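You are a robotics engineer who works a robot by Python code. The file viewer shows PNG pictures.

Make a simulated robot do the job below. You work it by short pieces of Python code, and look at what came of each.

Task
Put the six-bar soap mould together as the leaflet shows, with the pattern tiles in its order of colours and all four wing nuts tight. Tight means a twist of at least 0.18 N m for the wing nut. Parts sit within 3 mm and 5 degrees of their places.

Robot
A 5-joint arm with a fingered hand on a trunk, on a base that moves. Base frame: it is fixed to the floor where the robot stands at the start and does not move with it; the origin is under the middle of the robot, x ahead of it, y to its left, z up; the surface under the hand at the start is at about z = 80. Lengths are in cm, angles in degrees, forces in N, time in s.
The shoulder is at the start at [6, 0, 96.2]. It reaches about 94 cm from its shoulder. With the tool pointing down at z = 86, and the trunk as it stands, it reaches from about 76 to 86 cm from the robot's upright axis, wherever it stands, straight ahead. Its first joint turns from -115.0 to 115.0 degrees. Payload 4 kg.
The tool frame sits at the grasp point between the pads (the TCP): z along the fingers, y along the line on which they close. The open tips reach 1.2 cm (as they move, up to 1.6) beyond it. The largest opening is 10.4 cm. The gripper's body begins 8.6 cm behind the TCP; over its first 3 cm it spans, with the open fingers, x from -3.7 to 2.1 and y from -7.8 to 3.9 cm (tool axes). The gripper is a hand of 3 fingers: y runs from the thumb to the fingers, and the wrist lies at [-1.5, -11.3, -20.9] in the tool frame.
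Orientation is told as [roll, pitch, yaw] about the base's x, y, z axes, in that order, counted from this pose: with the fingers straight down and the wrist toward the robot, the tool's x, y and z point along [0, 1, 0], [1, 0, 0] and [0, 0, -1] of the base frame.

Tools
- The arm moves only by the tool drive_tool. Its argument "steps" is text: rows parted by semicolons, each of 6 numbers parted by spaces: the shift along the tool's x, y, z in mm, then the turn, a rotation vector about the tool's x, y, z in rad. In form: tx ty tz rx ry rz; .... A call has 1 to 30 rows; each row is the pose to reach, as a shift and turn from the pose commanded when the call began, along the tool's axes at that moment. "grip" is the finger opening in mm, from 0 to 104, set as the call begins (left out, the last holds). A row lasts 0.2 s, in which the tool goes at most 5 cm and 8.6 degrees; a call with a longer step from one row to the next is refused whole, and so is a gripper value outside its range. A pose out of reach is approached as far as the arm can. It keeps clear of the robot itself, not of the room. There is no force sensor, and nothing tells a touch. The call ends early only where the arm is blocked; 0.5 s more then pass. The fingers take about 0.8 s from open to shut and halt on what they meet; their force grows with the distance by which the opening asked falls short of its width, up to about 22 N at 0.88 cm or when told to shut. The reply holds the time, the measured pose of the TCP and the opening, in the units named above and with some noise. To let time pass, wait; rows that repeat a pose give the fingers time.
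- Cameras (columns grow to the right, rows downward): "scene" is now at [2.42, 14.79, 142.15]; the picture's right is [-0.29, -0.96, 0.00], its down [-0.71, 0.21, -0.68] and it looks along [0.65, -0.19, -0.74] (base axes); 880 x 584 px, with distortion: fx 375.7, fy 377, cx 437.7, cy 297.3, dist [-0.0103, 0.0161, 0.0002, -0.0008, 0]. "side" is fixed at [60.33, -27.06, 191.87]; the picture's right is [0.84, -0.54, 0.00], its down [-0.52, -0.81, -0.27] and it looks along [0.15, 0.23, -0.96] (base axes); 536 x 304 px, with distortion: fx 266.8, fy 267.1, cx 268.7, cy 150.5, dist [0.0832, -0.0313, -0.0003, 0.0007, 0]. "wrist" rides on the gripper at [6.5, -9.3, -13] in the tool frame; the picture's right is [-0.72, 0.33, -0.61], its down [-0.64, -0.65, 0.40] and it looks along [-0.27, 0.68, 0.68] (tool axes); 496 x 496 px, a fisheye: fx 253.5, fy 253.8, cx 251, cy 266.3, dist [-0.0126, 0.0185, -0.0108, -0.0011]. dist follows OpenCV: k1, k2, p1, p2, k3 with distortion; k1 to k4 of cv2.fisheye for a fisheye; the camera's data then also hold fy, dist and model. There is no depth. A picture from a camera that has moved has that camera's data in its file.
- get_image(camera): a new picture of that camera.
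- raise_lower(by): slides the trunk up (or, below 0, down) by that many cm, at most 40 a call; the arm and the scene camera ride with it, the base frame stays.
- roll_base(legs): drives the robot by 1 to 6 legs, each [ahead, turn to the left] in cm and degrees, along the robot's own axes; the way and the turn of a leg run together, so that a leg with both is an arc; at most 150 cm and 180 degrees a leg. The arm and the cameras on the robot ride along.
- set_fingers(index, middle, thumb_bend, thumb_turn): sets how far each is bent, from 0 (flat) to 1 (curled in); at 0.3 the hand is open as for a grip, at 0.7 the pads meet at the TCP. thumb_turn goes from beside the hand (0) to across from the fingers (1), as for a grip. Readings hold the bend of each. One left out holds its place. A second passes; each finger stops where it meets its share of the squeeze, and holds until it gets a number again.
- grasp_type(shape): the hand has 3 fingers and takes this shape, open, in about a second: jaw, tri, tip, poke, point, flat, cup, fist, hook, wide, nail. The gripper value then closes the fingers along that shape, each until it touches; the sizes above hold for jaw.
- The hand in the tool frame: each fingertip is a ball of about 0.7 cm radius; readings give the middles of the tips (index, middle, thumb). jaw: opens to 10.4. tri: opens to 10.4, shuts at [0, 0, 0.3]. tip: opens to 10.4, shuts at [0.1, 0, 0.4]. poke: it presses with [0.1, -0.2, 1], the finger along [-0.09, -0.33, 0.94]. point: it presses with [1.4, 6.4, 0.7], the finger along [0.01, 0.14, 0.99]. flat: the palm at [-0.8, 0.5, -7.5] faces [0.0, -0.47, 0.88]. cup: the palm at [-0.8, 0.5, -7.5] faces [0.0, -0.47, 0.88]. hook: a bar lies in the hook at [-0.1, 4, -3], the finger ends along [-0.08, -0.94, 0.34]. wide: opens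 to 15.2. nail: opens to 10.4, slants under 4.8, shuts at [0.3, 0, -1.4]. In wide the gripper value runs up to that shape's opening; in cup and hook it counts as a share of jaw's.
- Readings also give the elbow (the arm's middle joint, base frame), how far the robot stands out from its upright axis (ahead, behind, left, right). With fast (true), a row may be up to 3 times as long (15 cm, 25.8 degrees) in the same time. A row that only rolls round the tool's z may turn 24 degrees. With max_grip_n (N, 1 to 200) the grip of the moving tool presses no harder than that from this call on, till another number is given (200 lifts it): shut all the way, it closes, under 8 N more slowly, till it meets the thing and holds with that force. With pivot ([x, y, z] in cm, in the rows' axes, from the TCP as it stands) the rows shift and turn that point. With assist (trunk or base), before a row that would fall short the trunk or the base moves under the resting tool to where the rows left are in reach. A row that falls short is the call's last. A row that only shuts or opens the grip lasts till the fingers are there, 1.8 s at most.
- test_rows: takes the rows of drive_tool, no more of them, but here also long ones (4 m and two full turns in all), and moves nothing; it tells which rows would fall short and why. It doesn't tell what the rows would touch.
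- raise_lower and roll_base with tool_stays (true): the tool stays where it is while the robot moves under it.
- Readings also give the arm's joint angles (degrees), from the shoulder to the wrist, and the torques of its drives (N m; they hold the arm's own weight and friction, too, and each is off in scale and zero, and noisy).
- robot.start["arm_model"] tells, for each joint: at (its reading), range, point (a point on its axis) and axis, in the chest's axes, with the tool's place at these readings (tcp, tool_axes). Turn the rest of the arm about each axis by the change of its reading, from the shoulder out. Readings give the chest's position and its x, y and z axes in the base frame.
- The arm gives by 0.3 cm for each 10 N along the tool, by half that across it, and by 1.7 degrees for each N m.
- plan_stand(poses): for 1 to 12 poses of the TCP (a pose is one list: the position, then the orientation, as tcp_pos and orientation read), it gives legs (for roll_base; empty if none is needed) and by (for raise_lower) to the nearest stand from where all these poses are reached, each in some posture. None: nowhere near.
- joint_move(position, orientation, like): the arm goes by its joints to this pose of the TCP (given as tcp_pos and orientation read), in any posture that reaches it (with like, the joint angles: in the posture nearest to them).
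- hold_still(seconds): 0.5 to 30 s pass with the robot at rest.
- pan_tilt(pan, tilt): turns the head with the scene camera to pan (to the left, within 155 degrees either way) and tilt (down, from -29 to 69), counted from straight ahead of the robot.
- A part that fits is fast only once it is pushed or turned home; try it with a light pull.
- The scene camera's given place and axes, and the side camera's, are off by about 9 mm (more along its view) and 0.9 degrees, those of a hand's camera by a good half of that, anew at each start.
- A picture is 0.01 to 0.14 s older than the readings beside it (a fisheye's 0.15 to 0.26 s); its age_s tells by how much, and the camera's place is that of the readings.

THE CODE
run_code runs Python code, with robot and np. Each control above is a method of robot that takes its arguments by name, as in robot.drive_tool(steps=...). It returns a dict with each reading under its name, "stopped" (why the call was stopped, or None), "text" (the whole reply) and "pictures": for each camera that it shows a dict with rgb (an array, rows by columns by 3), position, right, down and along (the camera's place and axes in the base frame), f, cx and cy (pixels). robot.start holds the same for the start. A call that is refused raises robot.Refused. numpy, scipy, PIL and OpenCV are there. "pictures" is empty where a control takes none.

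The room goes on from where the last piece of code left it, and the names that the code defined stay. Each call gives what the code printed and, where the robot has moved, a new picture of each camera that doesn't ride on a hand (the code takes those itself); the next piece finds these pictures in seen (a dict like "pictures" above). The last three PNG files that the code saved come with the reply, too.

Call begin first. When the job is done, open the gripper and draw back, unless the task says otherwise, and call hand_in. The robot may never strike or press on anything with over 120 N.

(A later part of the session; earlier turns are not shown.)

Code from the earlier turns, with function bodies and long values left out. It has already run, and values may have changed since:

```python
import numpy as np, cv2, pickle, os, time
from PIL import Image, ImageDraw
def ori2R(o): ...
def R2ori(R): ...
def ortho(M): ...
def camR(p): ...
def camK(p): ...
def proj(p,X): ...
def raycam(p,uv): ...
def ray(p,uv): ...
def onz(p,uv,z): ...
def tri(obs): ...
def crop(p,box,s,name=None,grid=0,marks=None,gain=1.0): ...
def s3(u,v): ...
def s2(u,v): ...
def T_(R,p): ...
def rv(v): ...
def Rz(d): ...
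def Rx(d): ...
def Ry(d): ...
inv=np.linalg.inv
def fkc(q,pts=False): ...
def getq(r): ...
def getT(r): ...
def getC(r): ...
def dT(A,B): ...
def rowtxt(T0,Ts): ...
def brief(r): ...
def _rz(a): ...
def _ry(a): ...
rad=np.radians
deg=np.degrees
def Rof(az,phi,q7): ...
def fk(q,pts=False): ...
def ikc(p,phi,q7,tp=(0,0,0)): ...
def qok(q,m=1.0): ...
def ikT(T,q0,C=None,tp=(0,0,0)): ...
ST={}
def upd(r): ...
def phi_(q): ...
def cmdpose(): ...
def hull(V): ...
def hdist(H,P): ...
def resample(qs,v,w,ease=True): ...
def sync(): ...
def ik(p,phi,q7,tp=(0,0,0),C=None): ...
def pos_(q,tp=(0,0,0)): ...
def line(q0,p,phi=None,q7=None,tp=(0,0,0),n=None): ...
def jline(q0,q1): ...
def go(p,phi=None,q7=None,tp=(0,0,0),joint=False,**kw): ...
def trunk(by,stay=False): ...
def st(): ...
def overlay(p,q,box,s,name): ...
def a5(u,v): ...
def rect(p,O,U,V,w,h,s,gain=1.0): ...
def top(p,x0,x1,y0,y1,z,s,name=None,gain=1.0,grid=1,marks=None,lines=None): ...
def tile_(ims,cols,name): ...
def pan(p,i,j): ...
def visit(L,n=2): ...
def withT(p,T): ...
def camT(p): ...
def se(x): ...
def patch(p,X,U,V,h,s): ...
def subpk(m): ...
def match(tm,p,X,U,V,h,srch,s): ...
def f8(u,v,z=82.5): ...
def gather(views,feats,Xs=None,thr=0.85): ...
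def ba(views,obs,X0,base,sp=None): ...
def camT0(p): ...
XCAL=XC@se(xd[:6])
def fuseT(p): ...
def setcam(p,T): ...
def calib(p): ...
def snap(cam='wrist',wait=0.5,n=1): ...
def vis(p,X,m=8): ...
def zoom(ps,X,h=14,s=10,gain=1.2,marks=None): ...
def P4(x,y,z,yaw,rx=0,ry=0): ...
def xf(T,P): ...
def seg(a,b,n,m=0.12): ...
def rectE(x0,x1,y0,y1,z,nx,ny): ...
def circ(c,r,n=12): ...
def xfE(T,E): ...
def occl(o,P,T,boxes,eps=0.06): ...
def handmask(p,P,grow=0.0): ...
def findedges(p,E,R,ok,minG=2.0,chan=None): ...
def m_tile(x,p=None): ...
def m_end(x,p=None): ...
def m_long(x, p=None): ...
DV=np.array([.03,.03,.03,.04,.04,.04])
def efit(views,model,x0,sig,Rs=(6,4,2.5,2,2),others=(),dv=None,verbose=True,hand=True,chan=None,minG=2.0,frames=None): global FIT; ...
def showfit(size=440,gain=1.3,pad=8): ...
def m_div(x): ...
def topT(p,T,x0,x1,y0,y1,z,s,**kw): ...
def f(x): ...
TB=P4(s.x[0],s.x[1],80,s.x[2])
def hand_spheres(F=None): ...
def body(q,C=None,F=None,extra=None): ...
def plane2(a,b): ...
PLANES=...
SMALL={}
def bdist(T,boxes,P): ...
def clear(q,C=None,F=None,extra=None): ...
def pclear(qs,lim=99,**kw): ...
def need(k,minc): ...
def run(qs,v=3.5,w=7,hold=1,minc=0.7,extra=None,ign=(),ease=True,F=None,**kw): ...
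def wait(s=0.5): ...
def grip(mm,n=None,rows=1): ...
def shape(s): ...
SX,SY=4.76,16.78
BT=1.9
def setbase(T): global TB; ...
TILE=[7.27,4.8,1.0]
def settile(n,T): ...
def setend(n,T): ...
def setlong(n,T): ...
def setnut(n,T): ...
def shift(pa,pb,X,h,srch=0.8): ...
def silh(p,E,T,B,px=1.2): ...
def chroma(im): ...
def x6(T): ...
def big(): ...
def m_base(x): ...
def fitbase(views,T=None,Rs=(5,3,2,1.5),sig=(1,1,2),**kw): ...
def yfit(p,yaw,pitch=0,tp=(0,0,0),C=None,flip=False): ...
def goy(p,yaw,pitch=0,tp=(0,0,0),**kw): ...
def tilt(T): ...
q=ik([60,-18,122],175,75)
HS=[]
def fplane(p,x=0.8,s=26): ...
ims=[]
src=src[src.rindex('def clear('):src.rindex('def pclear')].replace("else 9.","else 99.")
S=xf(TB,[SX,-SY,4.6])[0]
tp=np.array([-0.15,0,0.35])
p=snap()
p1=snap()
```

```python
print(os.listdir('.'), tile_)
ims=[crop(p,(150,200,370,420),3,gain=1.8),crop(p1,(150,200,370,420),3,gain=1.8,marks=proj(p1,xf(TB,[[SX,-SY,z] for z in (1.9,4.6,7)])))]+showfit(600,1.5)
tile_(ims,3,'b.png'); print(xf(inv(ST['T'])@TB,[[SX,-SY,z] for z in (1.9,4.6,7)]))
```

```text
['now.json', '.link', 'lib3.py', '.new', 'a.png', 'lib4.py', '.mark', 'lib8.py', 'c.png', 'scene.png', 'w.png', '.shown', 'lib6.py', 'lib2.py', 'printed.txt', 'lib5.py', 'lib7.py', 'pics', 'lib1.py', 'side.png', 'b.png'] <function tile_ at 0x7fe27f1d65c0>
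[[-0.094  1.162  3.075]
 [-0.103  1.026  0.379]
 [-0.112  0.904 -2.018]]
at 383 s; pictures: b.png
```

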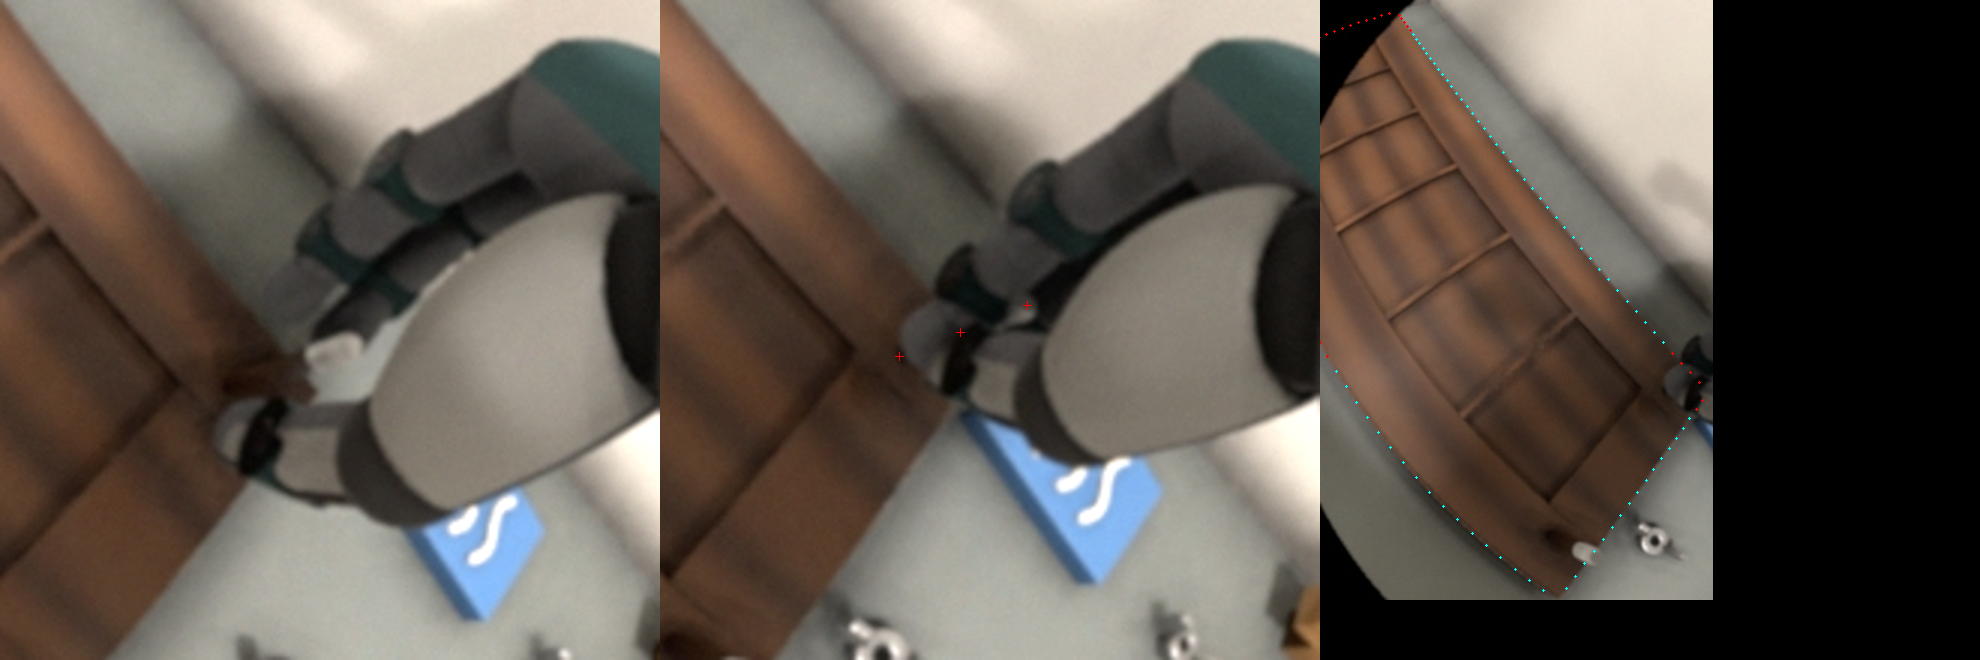

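```python
go(S+[2.8,-1.8,0],146,0,tp=tp,v=0.3,ign=('studs',)); 
grip(16,rows=3); wait(); print(ST['F'])
go(pos_(ST['qc'],tp)+[0,0,5],146,0,tp=tp,v=0.6,ign=('studs',))
go([89,9,96],165,0); pc=snap(); go([88,18,102],170,0); pb=snap(); go([84,30,104],165,0); pa=snap(); 
setbase(fitbase([pa,pb,pc],P4(90.6,26.8,80,3),Rs=(14,10,8,5,3,2))); tile_(showfit(500,1.6,pad=30),3,'a.png')
upd(robot.pan_tilt(pan=5,tilt=55));
```

```text
[[ 0.62  1.44  0.4 ]
 [-1.12  1.52  0.41]
 [-0.08 -1.64  0.23]]
fit [90.787 26.334 80.     1.594  0.     0.    13.83  37.74   1.88 ] sd [0.02 0.03 0.05] n [95, 100, 121] med 0.21
at 397 s; pictures: scene, side, a.png
```

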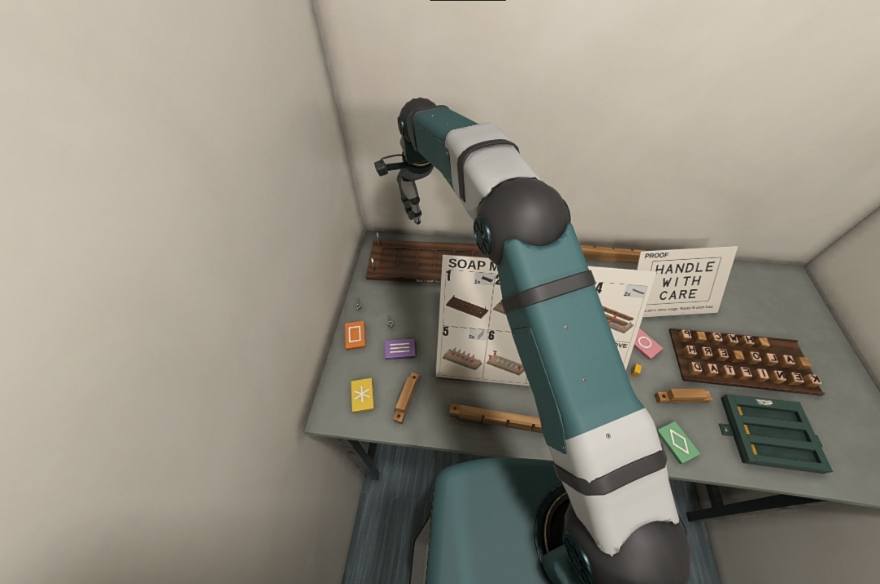

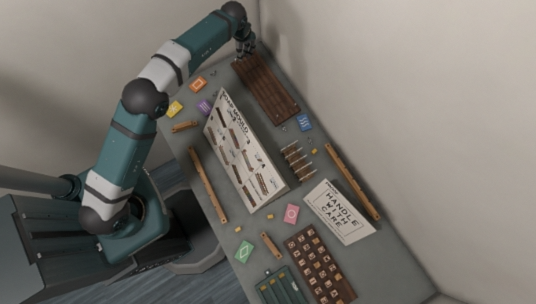

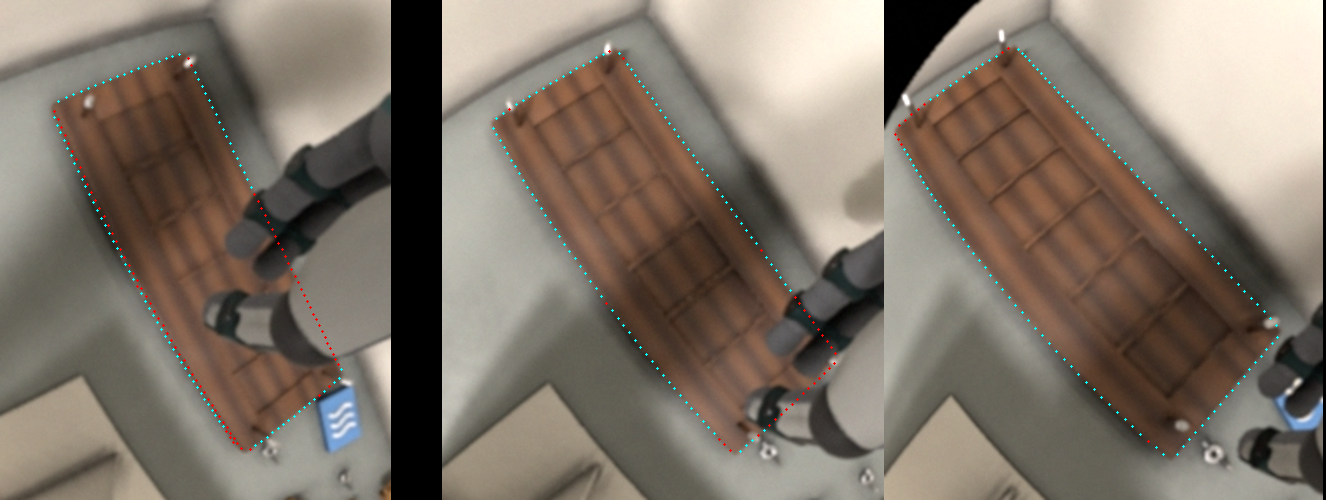

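```python
upd(robot.pan_tilt(pan=-140,tilt=45)); pr=snap('scene'); crop(pr,(0,0,880,584),1.2,'a.png',grid=50,gain=1.3)
upd(robot.pan_tilt(pan=5,tilt=55))
ORDER=['pink','yellow','green','blue','purple','orange']
def pocket(n): return TB@P4(0,(2.5-ORDER.index(n))*5.3,BT-0.3,0)
def CC(x,y,h,z): return P4(x,y,z,h)
Ftip=lambda g: np.array([[0.05,g/20+0.65,0.4],[-0.85,-0.4,-4.7],[0.05,-g/20-0.78,0.3]])
def evalpose(p,yaw,pitch,C,F,tp=(0,0,0),keys=('left','back','leaf','sign'),flip=False):
    try: a=yfit(p,yaw,pitch,tp,C,flip)
    except AssertionError: return None
    q=ik(p,a[0],a[1],tp,C)
    if not qok(q,2) or q[2]<12: return None
    c=clear(q,C,F); k=min(keys,key=lambda k:c[k]); T=C@fk(q)
    return dict(q=q.round(0),az=round(x6(C)[3]-q[0],1),t=round(tilt(T),1),c=round(c[k],1),k=k)
for n in ORDER:
    Pp=pocket(n)[:3,3]+[0,0,1.4]
    for x,y in [(12,14),(20,14),(28,11),(35,9)]:
        best=None
        for z in (105,112,120,128,136,144):
            if x>20 and z<118: continue
            e=evalpose(Pp,1.6,0,CC(x,y,0,z),Ftip(84))
            if e and (best is None or e['c']>best[1]['c']): best=(z,e)
        print(n,x,y,best)
```

```text
pink 12 14 (120, {'q': array([-17.,  80.,  48.,  13.,  20.]), 'az': np.float64(17.5), 't': np.float64(12.4), 'c': 3.6, 'k': 'leaf'})
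pink 20 14 (128, {'q': array([-19.,  79.,  68.,  -6.,  22.]), 'az': np.float64(19.4), 't': np.float64(14.0), 'c': 4.6, 'k': 'leaf'})
pink 28 11 (136, {'q': array([-24.,  86.,  74., -21.,  29.]), 'az': np.float64(24.1), 't': np.float64(18.2), 'c': 4.5, 'k': 'leaf'})
pink 35 9 (136, {'q': array([-29.,  84.,  87., -33.,  35.]), 'az': np.float64(28.5), 't': np.float64(22.5), 'c': 4.5, 'k': 'leaf'})
yellow 12 14 (120, {'q': array([-14.,  77.,  54.,  11.,  15.]), 'az': np.float64(13.8), 't': np.float64(9.4), 'c': 0.5, 'k': 'leaf'})
yellow 20 14 (128, {'q': array([-15.,  77.,  72.,  -7.,  17.]), 'az': np.float64(15.3), 't': np.float64(10.6), 'c': 2.0, 'k': 'leaf'})
yellow 28 11 (136, {'q': array([-20.,  84.,  78., -22.,  23.]), 'az': np.float64(19.8), 't': np.float64(14.3), 'c': 2.5, 'k': 'leaf'})
yellow 35 9 (136, {'q': array([-24.,  82.,  91., -34.,  28.]), 'az': np.float64(23.9), 't': np.float64(18.0), 'c': 3.0, 'k': 'leaf'})
green 12 14 (128, {'q': array([-10.,  88.,  45.,   9.,  11.]), 'az': np.float64(10.0), 't': np.float64(6.4), 'c': -1.6, 'k': 'leaf'})
green 20 14 (136, {'q': array([-11.,  89.,  62.,  -8.,  12.]), 'az': np.float64(11.1), 't': np.float64(7.3), 'c': 0.6, 'k': 'leaf'})
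green 28 11 (136, {'q': array([-15.,  83.,  82., -23.,  17.]), 'az': np.float64(15.2), 't': np.float64(10.5), 'c': 1.9, 'k': 'leaf'})
green 35 9 (136, {'q': array([-19.,  80.,  95., -34.,  22.]), 'az': np.float64(19.0), 't': np.float64(13.7), 'c': 2.8, 'k': 'leaf'})
blue 12 14 (128, {'q': array([-6., 87., 48.,  8.,  6.]), 'az': np.float64(6.1), 't': np.float64(3.4), 'c': -1.3, 'k': 'leaf'})
blue 20 14 (136, {'q': array([-7., 88., 64., -9.,  7.]), 'az': np.float64(6.8), 't': np.float64(4.0), 'c': 0.8, 'k': 'leaf'})
blue 28 11 (136, {'q': array([-10.,  82.,  84., -23.,  11.]), 'az': np.float64(10.5), 't': np.float64(6.7), 'c': 2.3, 'k': 'leaf'})
blue 35 9 (136, {'q': array([-14.,  79.,  97., -35.,  15.]), 'az': np.float64(13.8), 't': np.float64(9.4), 'c': 3.2, 'k': 'leaf'})
purple 12 14 (128, {'q': array([-2., 86., 49.,  8.,  1.]), 'az': np.float64(2.2), 't': np.float64(0.5), 'c': -1.1, 'k': 'leaf'})
purple 20 14 (136, {'q': array([-2., 88., 65., -9.,  1.]), 'az': np.float64(2.5), 't': np.float64(0.7), 'c': 1.1, 'k': 'leaf'})
purple 28 11 (136, {'q': array([ -6.,  81.,  85., -24.,   5.]), 'az': np.float64(5.6), 't': np.float64(3.0), 'c': 2.6, 'k': 'leaf'})
purple 35 9 (136, {'q': array([ -8.,  79.,  99., -35.,   8.]), 'az': np.float64(8.4), 't': np.float64(5.1), 'c': 3.4, 'k': 'leaf'})
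orange 12 14 (128, {'q': array([ 2., 86., 48.,  8., -4.]), 'az': np.float64(-1.7), 't': np.float64(-2.5), 'c': -1.0, 'k': 'leaf'})
orange 20 14 (128, {'q': array([ 2., 75., 77., -9., -4.]), 'az': np.float64(-1.9), 't': np.float64(-2.6), 'c': 1.2, 'k': 'leaf'})
orange 28 11 (136, {'q': array([ -1.,  81.,  86., -24.,  -1.]), 'az': np.float64(0.7), 't': np.float64(-0.7), 'c': 2.8, 'k': 'leaf'})
orange 35 9 (136, {'q': array([ -3.,  78., 100., -35.,   2.]), 'az': np.float64(2.8), 't': np.float64(0.9), 'c': 3.6, 'k': 'leaf'})
at 403 s; pictures: scene, side, a.png
```

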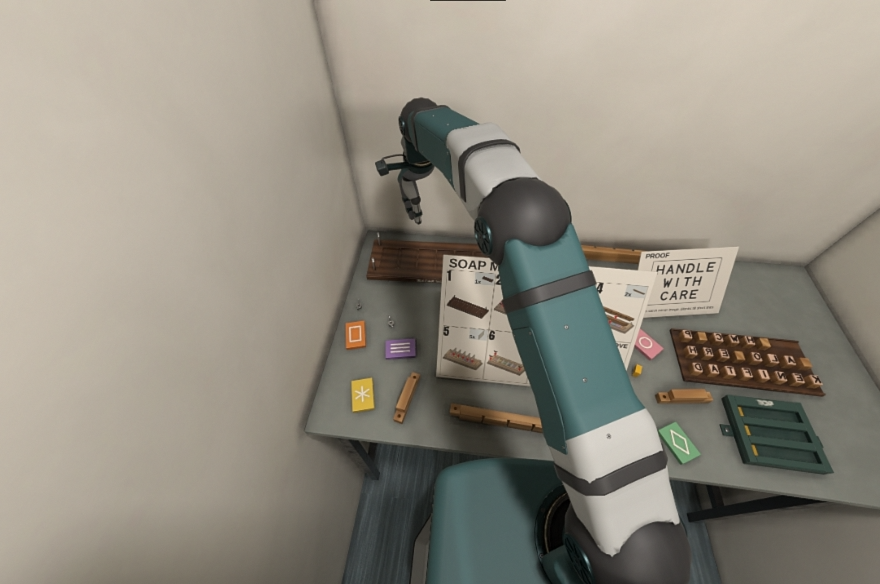

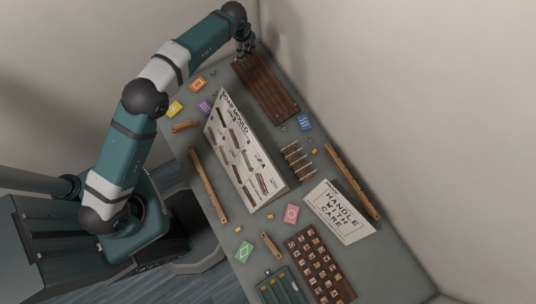

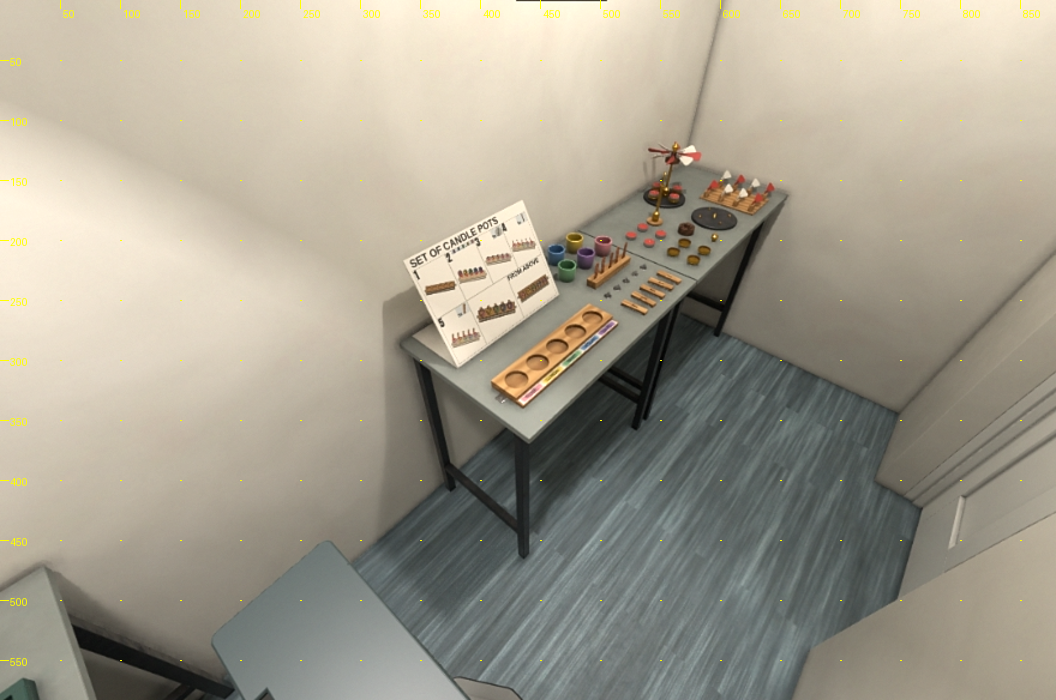

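```python
print(onz(pr,[(440,367),(334,285)],80))
lib=r'''
def m_tile(x):
    L,W,H=x[6:9]; E=[]
    for s in (-1,1): E+=[seg([-L/2,s*W/2,H],[L/2,s*W/2,H],16,.05),seg([s*L/2,-W/2,H],[s*L/2,W/2,H],11,.07)]
    return P4(*x[:6]),[((-L/2,-W/2,0),(L/2,W/2,H))],np.vstack(E)
HUE=dict(yellow=(20,32),orange=(6,16),purple=(128,150),blue=(100,115),pink=(165,180),green=(55,80))
def findtile(n,p,c,R=8,z=81):
    im=rect(p,[c[0]+R,c[1]+R,z],[0,-1,0],[-1,0,0],2*R,2*R,15); h=cv2.cvtColor(im,cv2.COLOR_RGB2HSV)
    m=((h[...,0]>=HUE[n][0])&(h[...,0]<=HUE[n][1])&(h[...,1]>(170 if n=='orange' else 60))&(h[...,2]>45)).astype(np.uint8)
    cs,_=cv2.findContours(cv2.morphologyEx(m,cv2.MORPH_OPEN,np.ones((3,3))),cv2.RETR_EXTERNAL,cv2.CHAIN_APPROX_NONE); k=max(cs,key=cv2.contourArea)
    b=cv2.boxPoints(cv2.minAreaRect(k)); W=np.c_[c[0]+R-(b[:,1]+.5)/15,c[1]+R-(b[:,0]+.5)/15]
    e1,e2=W[1]-W[0],W[2]-W[1]; e=e1 if np.linalg.norm(e1)>np.linalg.norm(e2) else e2
    return P4(*W.mean(0),z-1,(deg(np.arctan2(e[1],e[0]))+90)%180-90),sorted([np.linalg.norm(e1),np.linalg.norm(e2)])
def fittile(n,views,T=None,free=False,Rs=(6,4,2.5,2),store=True,dv=DV,**kw):
    T=SMALL[n][0] if T is None else T
    x=efit(views,m_tile,np.r_[x6(T),TILE],[1,1,.5*free,8,15*free,15*free,0,0,0],dv=dv,Rs=Rs,**kw); T=P4(*x[:6])
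    if store: settile(n,T)
    return T
def looktile(n,p=None):
    p=snap() if p is None else p
    T,d=findtile(n,p,SMALL[n][0][:3,3]); return fittile(n,[p],T,Rs=(8,5,3,2))
TP=np.array([0.05,-0.06,0.35])
def handT(p): return camT(p)@inv(XCAL)
'''
open('lib9.py','w').write(lib); exec(lib)
grip(104); shape('tip'); grip(62); print(ST['F'])
go([70,34,105],150,0)
c=SMALL['purple'][0][:3,3].copy()
goy(c+[0,0,7],15,0,TP); T=looktile('purple'); c=T[:3,3].copy(); ims=showfit(400)
goy(c+[0,0,0.88],15,0,TP,v=1); p=snap(); st(); print(xf(handT(p),ST['F']))
grip(0,3); wait(1); p1=snap(wait=0); print(ST['F'],ST['r']['finger_gap']); fittile('purple',[p1]); ims+=showfit(400,pad=30)
ims+=[crop(p,(120,180,340,460),2.2),crop(p1,(120,180,340,460),2.2)]
tile_(ims,4,'a.png')
```

```text
[[-39.312 -25.143  80.   ]
 [-41.627 -72.033  80.   ]]
[[-0.06  3.65  0.38]
 [-0.92 -0.43 -4.81]
 [-0.01 -3.66  0.27]]
fit [ 62.515  32.323  80.    -81.087   0.      0.      7.27    4.8     1.   ] sd [0.04 0.04 0.29] n [34] med 0.12
t 419.3 tcp [62.73, 32.2, 81.21] [17.3, 0.2, 14.9] gap 6.41 q [-36.6  51.4 121.8 -33.3  27.5] phi 139.9 err [-0.02  0.12 -0.02  0.16 -0.21  0.16] base [17.93, -0.18, 0.1] cz 117.39
[[66.513 33.216 80.83 ]
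 [62.97  29.804 85.539]
 [58.997 31.21  80.995]]
[[ 0.03  2.83  0.42]
 [-0.83 -0.43 -5.15]
 [ 0.   -3.13  0.28]] 4.48
fit [ 62.568  32.237  80.    -80.371   0.      0.      7.27    4.8     1.   ] sd [0.04 0.03 0.3 ] n [26] med 0.11
at 421 s; pictures: scene, side, a.png
```

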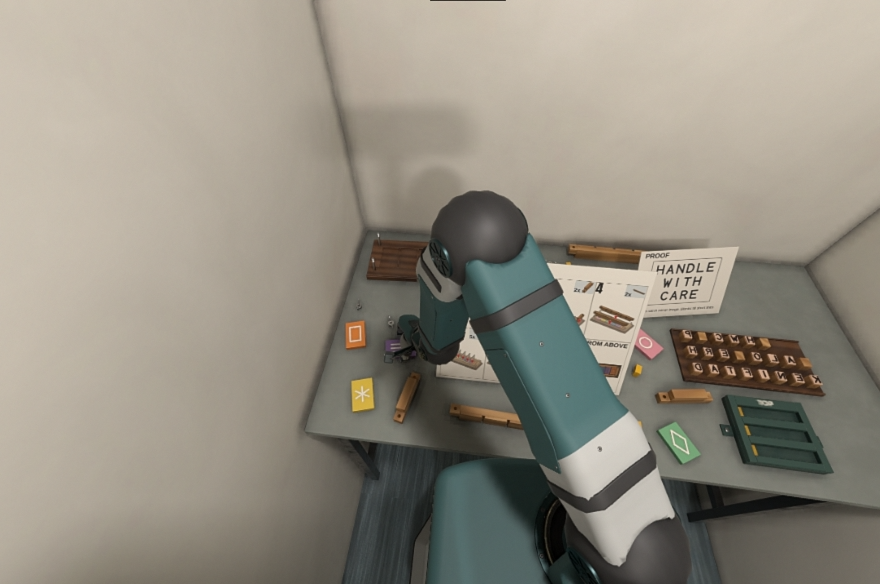

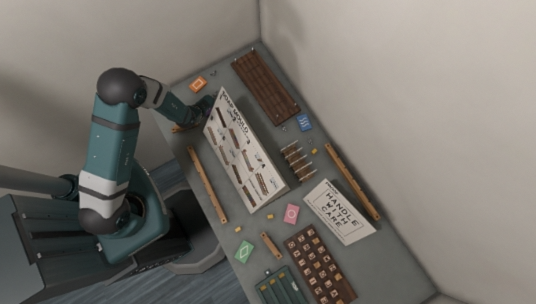

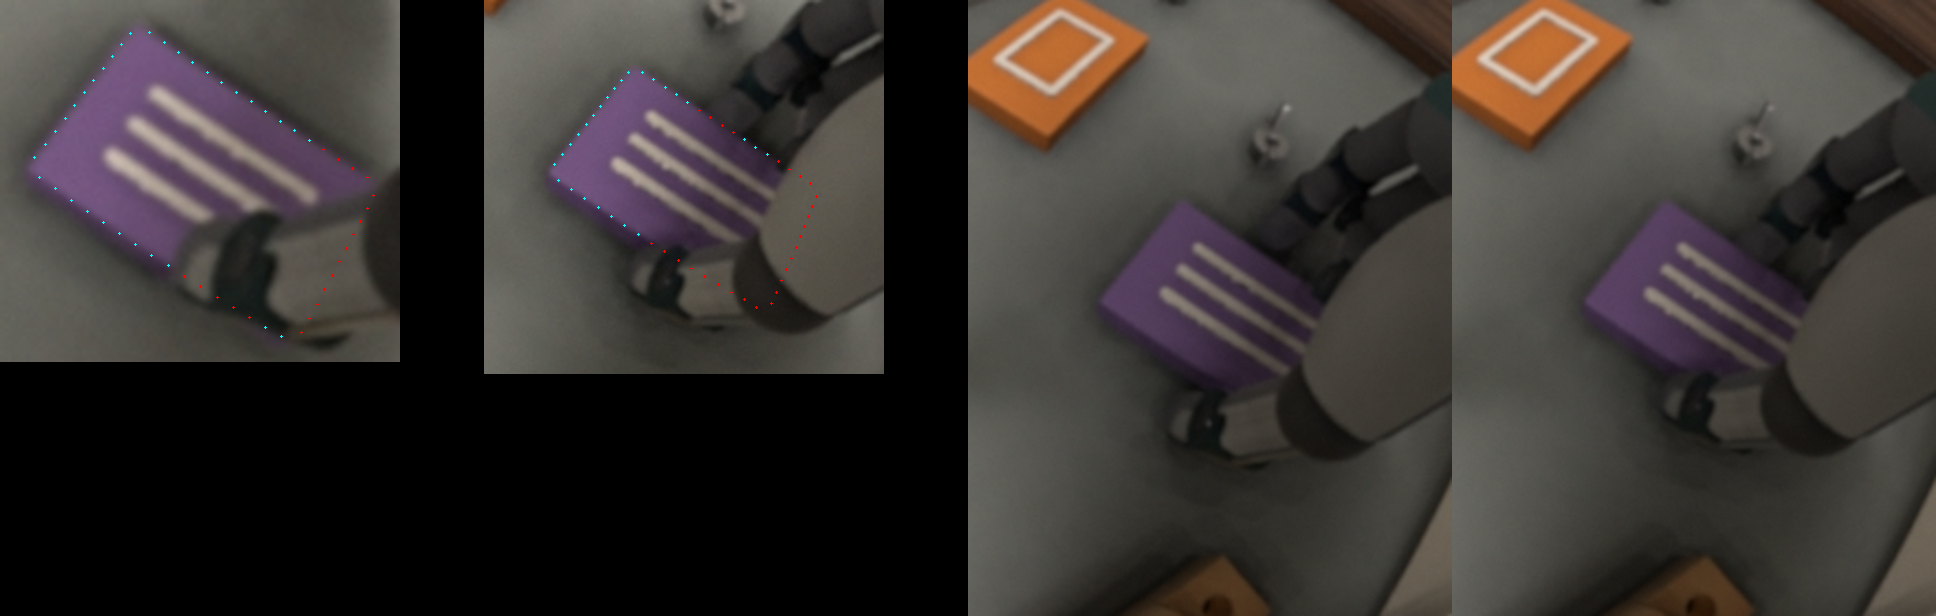

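```python
ims=[]
for yw in (30,48,66):
    goy(c+[0,0,0.88],yw,0,TP,w=3,ign=('purple',)); p=snap()
    T=fittile('purple',[p],P4(c[0],c[1],80,-80.4+yw-15),free=True,Rs=(10,8,5,3,2),store=False); print(yw,ST['F'].ravel(),'t',tilt(ST['T'])); ims+=showfit(400,pad=30)
grip(62,rows=3); p=snap(); fittile('purple',[p],P4(c[0],c[1],80,x6(T)[3]),Rs=(10,8,5,3,2)); ims+=showfit(400,pad=30)
tile_(ims,4,'a.png')
```

```text
fit [ 62.49   32.216  79.974 -66.126   0.215  -0.31    7.27    4.8     1.   ] sd [0.32 0.13 0.46 0.44 2.81 0.86] n [26] med 0.10
30 [ 0.03  2.83  0.42 -0.9  -0.3  -5.37 -0.05 -3.22  0.3 ] t 5.999963311739223
fit [ 62.53   33.018  78.65  -34.788  -5.252  18.291   7.27    4.8     1.   ] sd [0.34 0.11 0.4  0.53 1.64 0.76] n [42] med 0.86
48 [ 0.03  2.83  0.42 -0.9  -0.3  -5.37 -0.09 -3.21  0.26] t -6.6
fit [ 64.602  33.924  77.075 -20.896   6.125  11.686   7.27    4.8     1.   ] sd [0.26 0.1  0.22 0.42 0.9  0.65] n [35] med 0.51
66 [ 0.03  2.83  0.42 -0.9  -0.3  -5.37  0.02 -3.18  0.27] t -20.4998694898145
fit [ 62.48   32.271  80.    -28.962   0.      0.      7.27    4.8     1.   ] sd [0.04 0.04 0.33] n [34] med 0.22
at 432 s; pictures: scene, side, a.png
```

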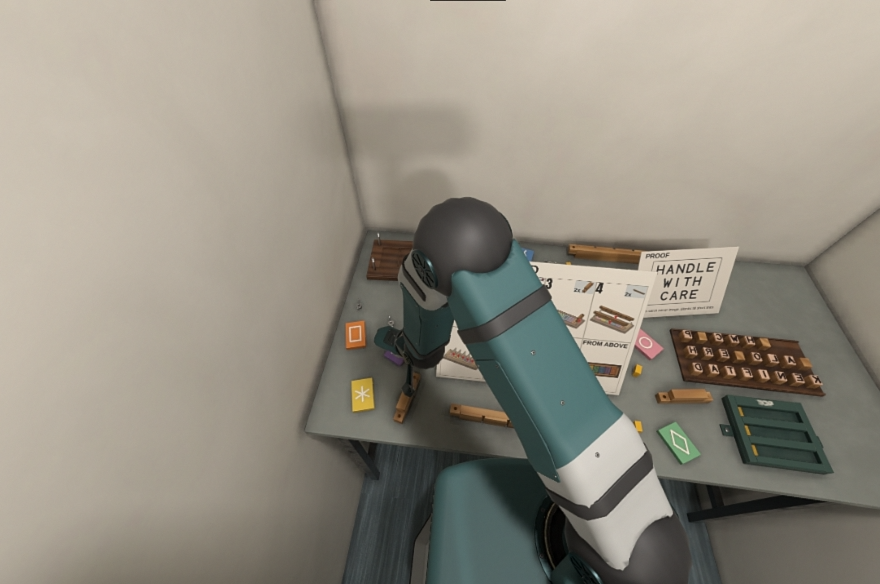

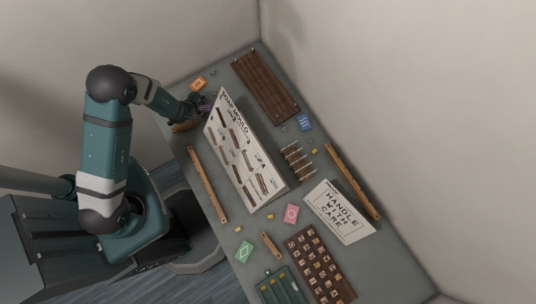

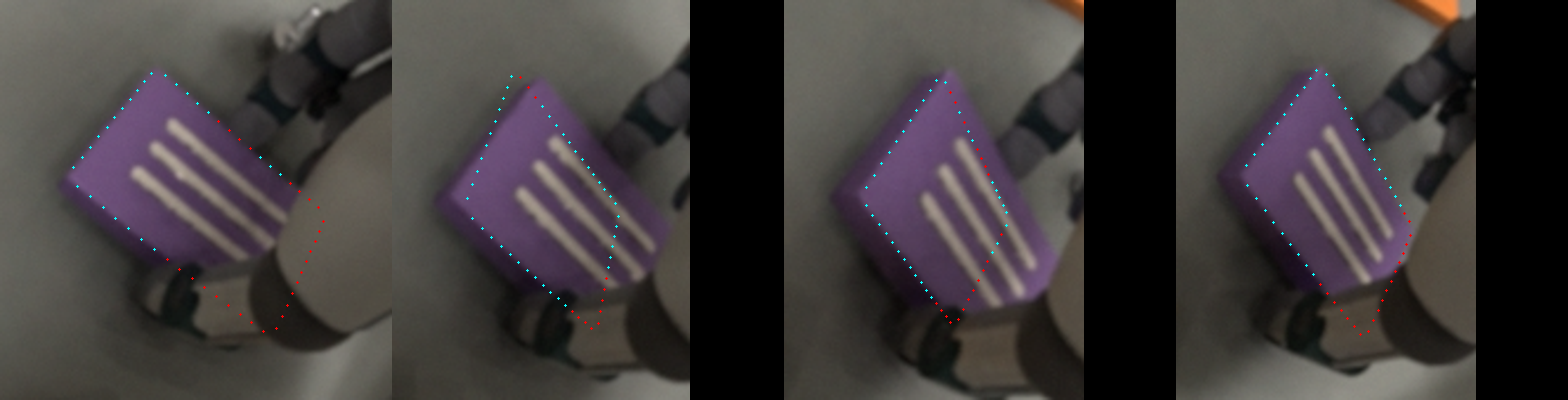

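```python
lib=r'''
def yawof(n): return x6(SMALL[n][0])[3]
def stroke(n,y0,y1,width,up=2.2,z=0.86,ign=()):
    """pinch tile n with closing yaw y0, turn to y1 on the table, release"""
    c=SMALL[n][0][:3,3].copy(); a0=yawof(n); g=width*10+11
    P0=pos_(ST['qc'],TP)
    if P0[2]<80+up+0.5: go([P0[0],P0[1],80+up+0.8],tp=TP,v=1,ign=(n,))
    grip(g); goy(c+[0,0,up+0.8],y0,0,TP); goy(c+[0,0,z],y0,0,TP,v=0.8,ign=(n,)+ign)
    grip(0,3); wait(0.6); gap=np.linalg.norm(ST['F'][0]-ST['F'][2])
    goy(c+[0,0,z],y1,0,TP,w=3,ign=(n,)+ign); gap2=np.linalg.norm(ST['F'][0]-ST['F'][2])
    grip(g,rows=3); go(c+[0,0,up+0.8],tp=TP,v=1,ign=(n,)+ign); p=snap()
    print('tips apart',round(gap,2),round(gap2,2)); return fittile(n,[p],P4(c[0],c[1],80,a0+y1-y0),Rs=(8,5,3,2))
'''
open('lib9.py','a').write(lib); exec(lib)
stroke('purple',40,70,4.8/np.cos(rad(21))); ims=showfit(400,pad=30)
a=yawof('purple'); stroke('purple',a+12,33+12,7.27/np.cos(rad(12))); ims+=showfit(400,pad=30)
tile_(ims,4,'a.png')
```

```text
tips apart 6.48 6.11
fit [62.513 32.298 80.    -5.12   0.     0.     7.27   4.8    1.   ] sd [0.04 0.04 0.31] n [44] med 0.20
tips apart 8.7 8.55
fit [62.661 32.147 80.    34.433  0.     0.     7.27   4.8    1.   ] sd [0.04 0.03 0.22] n [42] med 0.14
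at 461 s; pictures: scene, side, a.png
```

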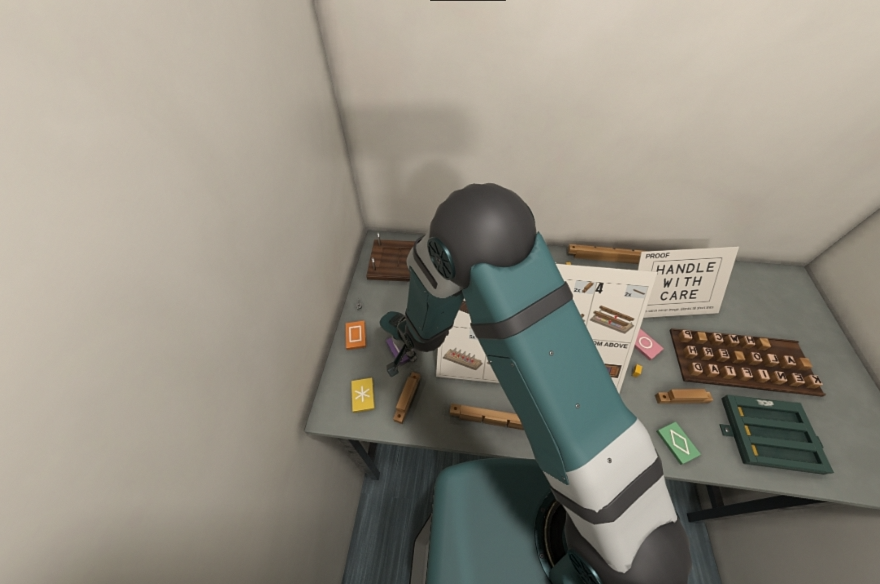

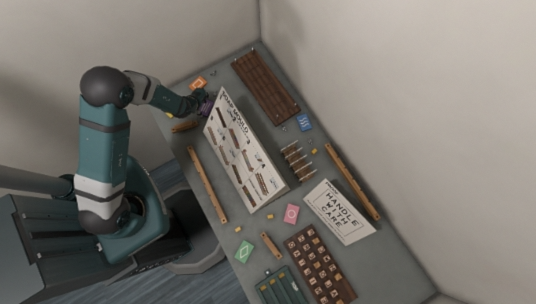

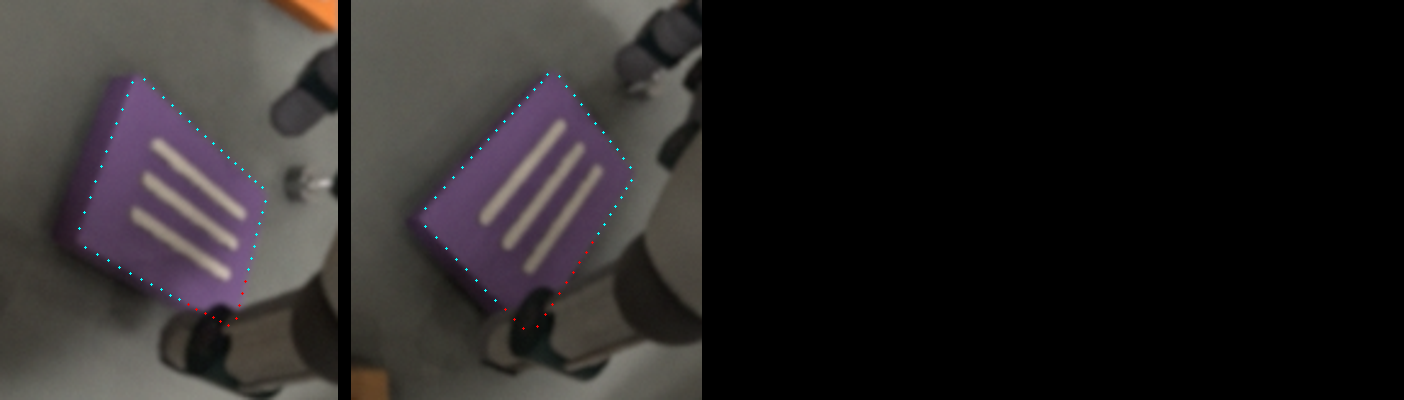

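```python
lib=r'''
def basepose(): x=x6(ST['C']); return np.array([x[0],x[1],x[3]])
def baseclear(x,y,h,cz):
    c=np.array([x,y]); out=min(PLANES['left'][:2]@c+PLANES['left'][3],PLANES['right'][:2]@c+PLANES['right'][3])
    for a,b in (([43.3,43.2],[100,42.3]),([41.5,-71],[100,-72]),([-39,-25],[-42,-77]),([-39,-25],[-150,-23])):
        a=np.array(a,float);b=np.array(b,float); t=np.clip((c-a)@(b-a)/((b-a)@(b-a)),0,1); out=min(out,np.linalg.norm(c-a-t*(b-a)))
    out-=32.6
    K=xf(P4(x,y,0,h),[[18,19,0],[18,-19,0],[-6,20,0],[-6,-20,0]])[:,0].max()
    if cz<117: out=min(out,38-K)
    out=min(out,55-K, 38-xf(P4(x,y,0,h),[[-6,16,0],[-6,-16,0],[-26,14,0],[-26,-14,0]])[:,0].max())
    return out
def roll(legs,extra=None,stay=False):
    x,y,h=basepose(); cz=ST['C'][2,3]; worst={}; wb=99
    for a,t in legs:
        n=int(max(abs(a)/2,abs(t)/4,1))+1
        for i in range(n):
            h+=t/n/2; x+=a/n*np.cos(rad(h)); y+=a/n*np.sin(rad(h)); h+=t/n/2
            wb=min(wb,baseclear(x,y,h,cz))
            if not stay:
                for k,v in clear(ST['qc'],P4(x,y,cz,h),extra=extra).items(): worst[k]=min(worst.get(k,99),v)
    assert wb>1.2,('base clearance',wb); assert stay or min(worst.values())>3,{k:v for k,v in worst.items() if v<3}
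    legs=[[float(a),float(t)] for a,t in legs]
    upd(robot.roll_base(legs=legs,tool_stays=True) if stay else robot.roll_base(legs=legs)); wait(0.5); sync()
def stand(x,y,h=None,extra=None):
    X,Y,H=basepose(); d=np.hypot(x-X,y-Y); wrap=lambda a:(a+180)%360-180
    if d>0.8:
        a=deg(np.arctan2(y-Y,x-X)); s=1
        if abs(a)>95: a=wrap(a+180); s=-1
        if abs(wrap(a-H))>0.7: roll([[0,wrap(a-H)]],extra)
        roll([[s*d,0]],extra)
    if h is not None and abs(wrap(h-basepose()[2]))>0.7: roll([[0,wrap(h-basepose()[2])]],extra)
    print('base',basepose().round(1))
def tuck(az=0,r=26,z=None,**kw):
    """hand high and near, keeping pitch and roll"""
    C=ST['C0']; z=max(C[2,3]-6,116) if z is None else z
    P=xf(C,[6+r*np.cos(rad(az)),r*np.sin(rad(az)),0])[0]; P[2]=z; return go(P,joint=True,**kw)
'''
open('lib9.py','a').write(lib); exec(lib)
go([62,32,118],150,0); trunk(12); tuck(az=-22,r=38,z=122); st()
stand(28,11,0)
goy([64,32,108],35,0,TP); goy([63,32,90],35,0,TP); p=snap(); looktile('purple',p); fittile('orange',[p],store=False)
```

```text
t 470.2 tcp [59.46, -14.37, 122.02] [0.0, 7.3, -24.1] gap 8.54 q [ 24.3  -7.6 136.   21.9  -0.2] phi 150.3 err [-0.2   0.01 -0.02  0.28  0.03 -0.12] base [17.93, -0.18, 0.1] cz 129.26
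Traceback (most recent call last):
  File "code49", line 41, in <module>
    stand(28,11,0)
    ~~~~~^^^^^^^^^
AssertionError: ('base clearance', np.float64(1.1075663023254236))
at 473 s; pictures: scene, side
```

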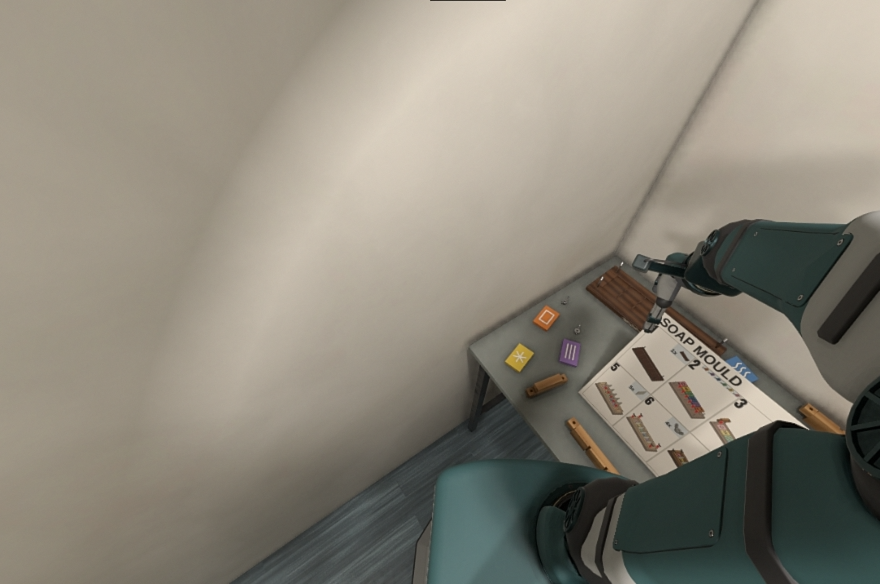

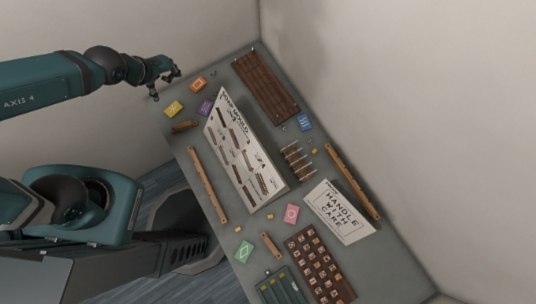

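```python
p=snap('side'); C=ST['C'].copy(); C[2,3]=0
M=np.vstack([xf(C,[[-6,s*13,z],[-27,s*13,z]]) for s in(-1,1) for z in (40,60,80,100)]+[xf(C,[[18,19,z],[18,-19,z]]) for z in (100,110,119)])
crop(p,(0,120,260,304),6,'a.png',gain=2,marks=proj(p,M)+[3,-1]); print(basepose())
```

```text
[18.28   0.05  49.603]
at 474 s; pictures: scene, side, a.png
```

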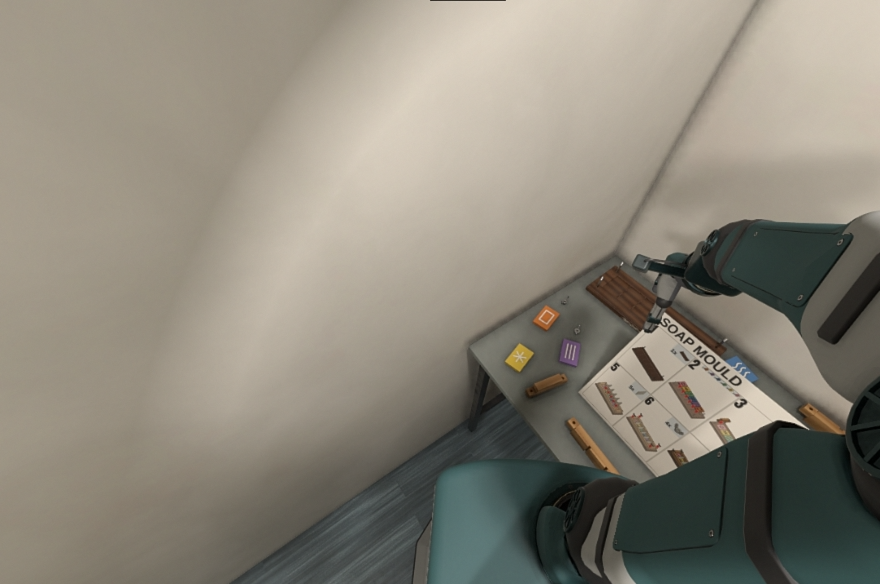

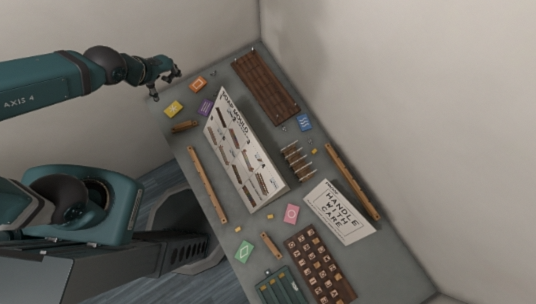

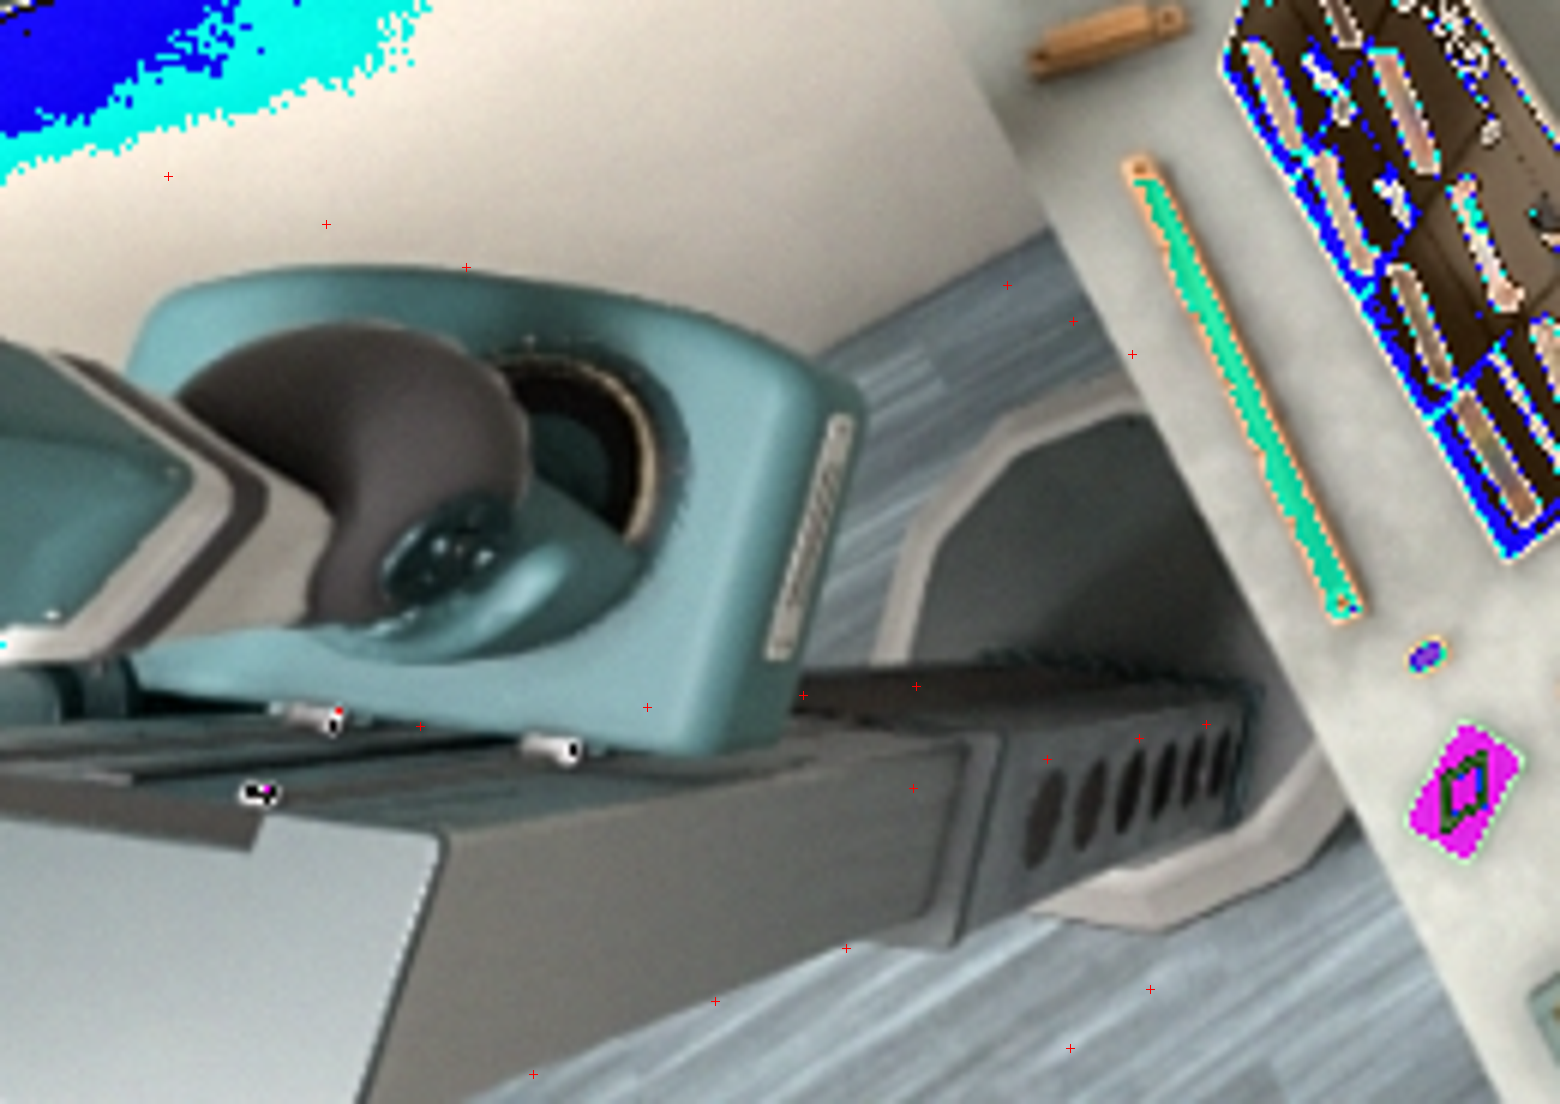

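```python
src=open('lib9.py').read(); src=src[src.index('def baseclear'):src.index('def roll(')].replace("38-xf(P4(x,y,0,h),[[-6,16,0],[-6,-16,0],[-26,14,0],[-26,-14,0]])","38.8-xf(P4(x,y,0,h),[[-4.5,13,0],[-4.5,-13,0],[-25,13,0],[-25,-13,0]])").replace('cz<117','cz<110')
open('lib9.py','a').write(src); exec(src)
stand(28,11,0)
goy([64,32,108],35,0,TP); goy([63,32,90],35,0,TP); p=snap(); looktile('purple',p); fittile('orange',[p],store=False); st()
```

```text
Traceback (most recent call last):
  File "code51", line 4, in <module>
    stand(28,11,0)
    ~~~~~^^^^^^^^^
AssertionError: ('base clearance', np.float64(0.8311706132575125))
at 475 s; pictures: scene, side
```

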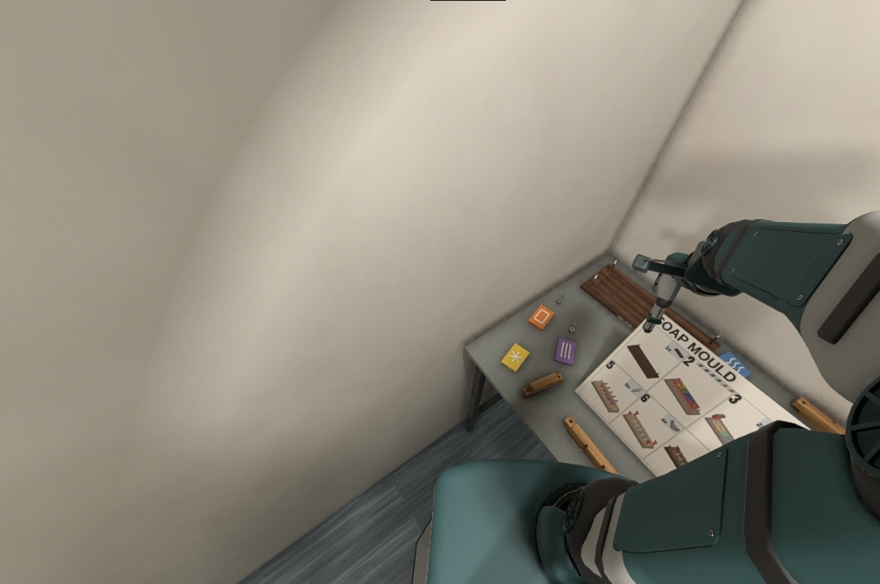

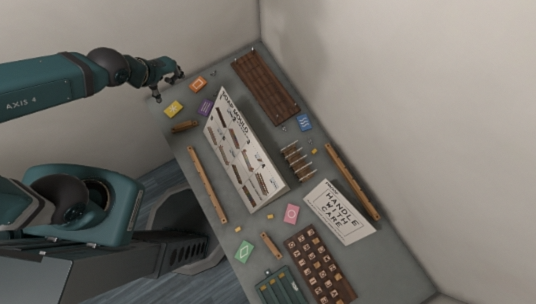

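```python
src=src.replace("55-K,","55+max(0,min(cz-24,106)-80)*0.55-K,")
open('lib9.py','a').write(src); exec(src)
stand(28,11,0)
goy([64,32,108],35,0,TP); goy([63,32,90],35,0,TP); p=snap(); looktile('purple',p); fittile('orange',[p],store=False); st()
```

```text
base [28.  10.9  0.1]
Traceback (most recent call last):
  File "code52", line 5, in <module>
    goy([64,32,108],35,0,TP); goy([63,32,90],35,0,TP); p=snap(); looktile('purple',p); fittile('orange',[p],store=False); st()
    ~~~^^^^^^^^^^^^^^^^^^^^^
AssertionError: ('joint range', [array([  9.532, -10.248, 146.702,  11.739,  -2.459])])
at 480 s; pictures: scene, side
```

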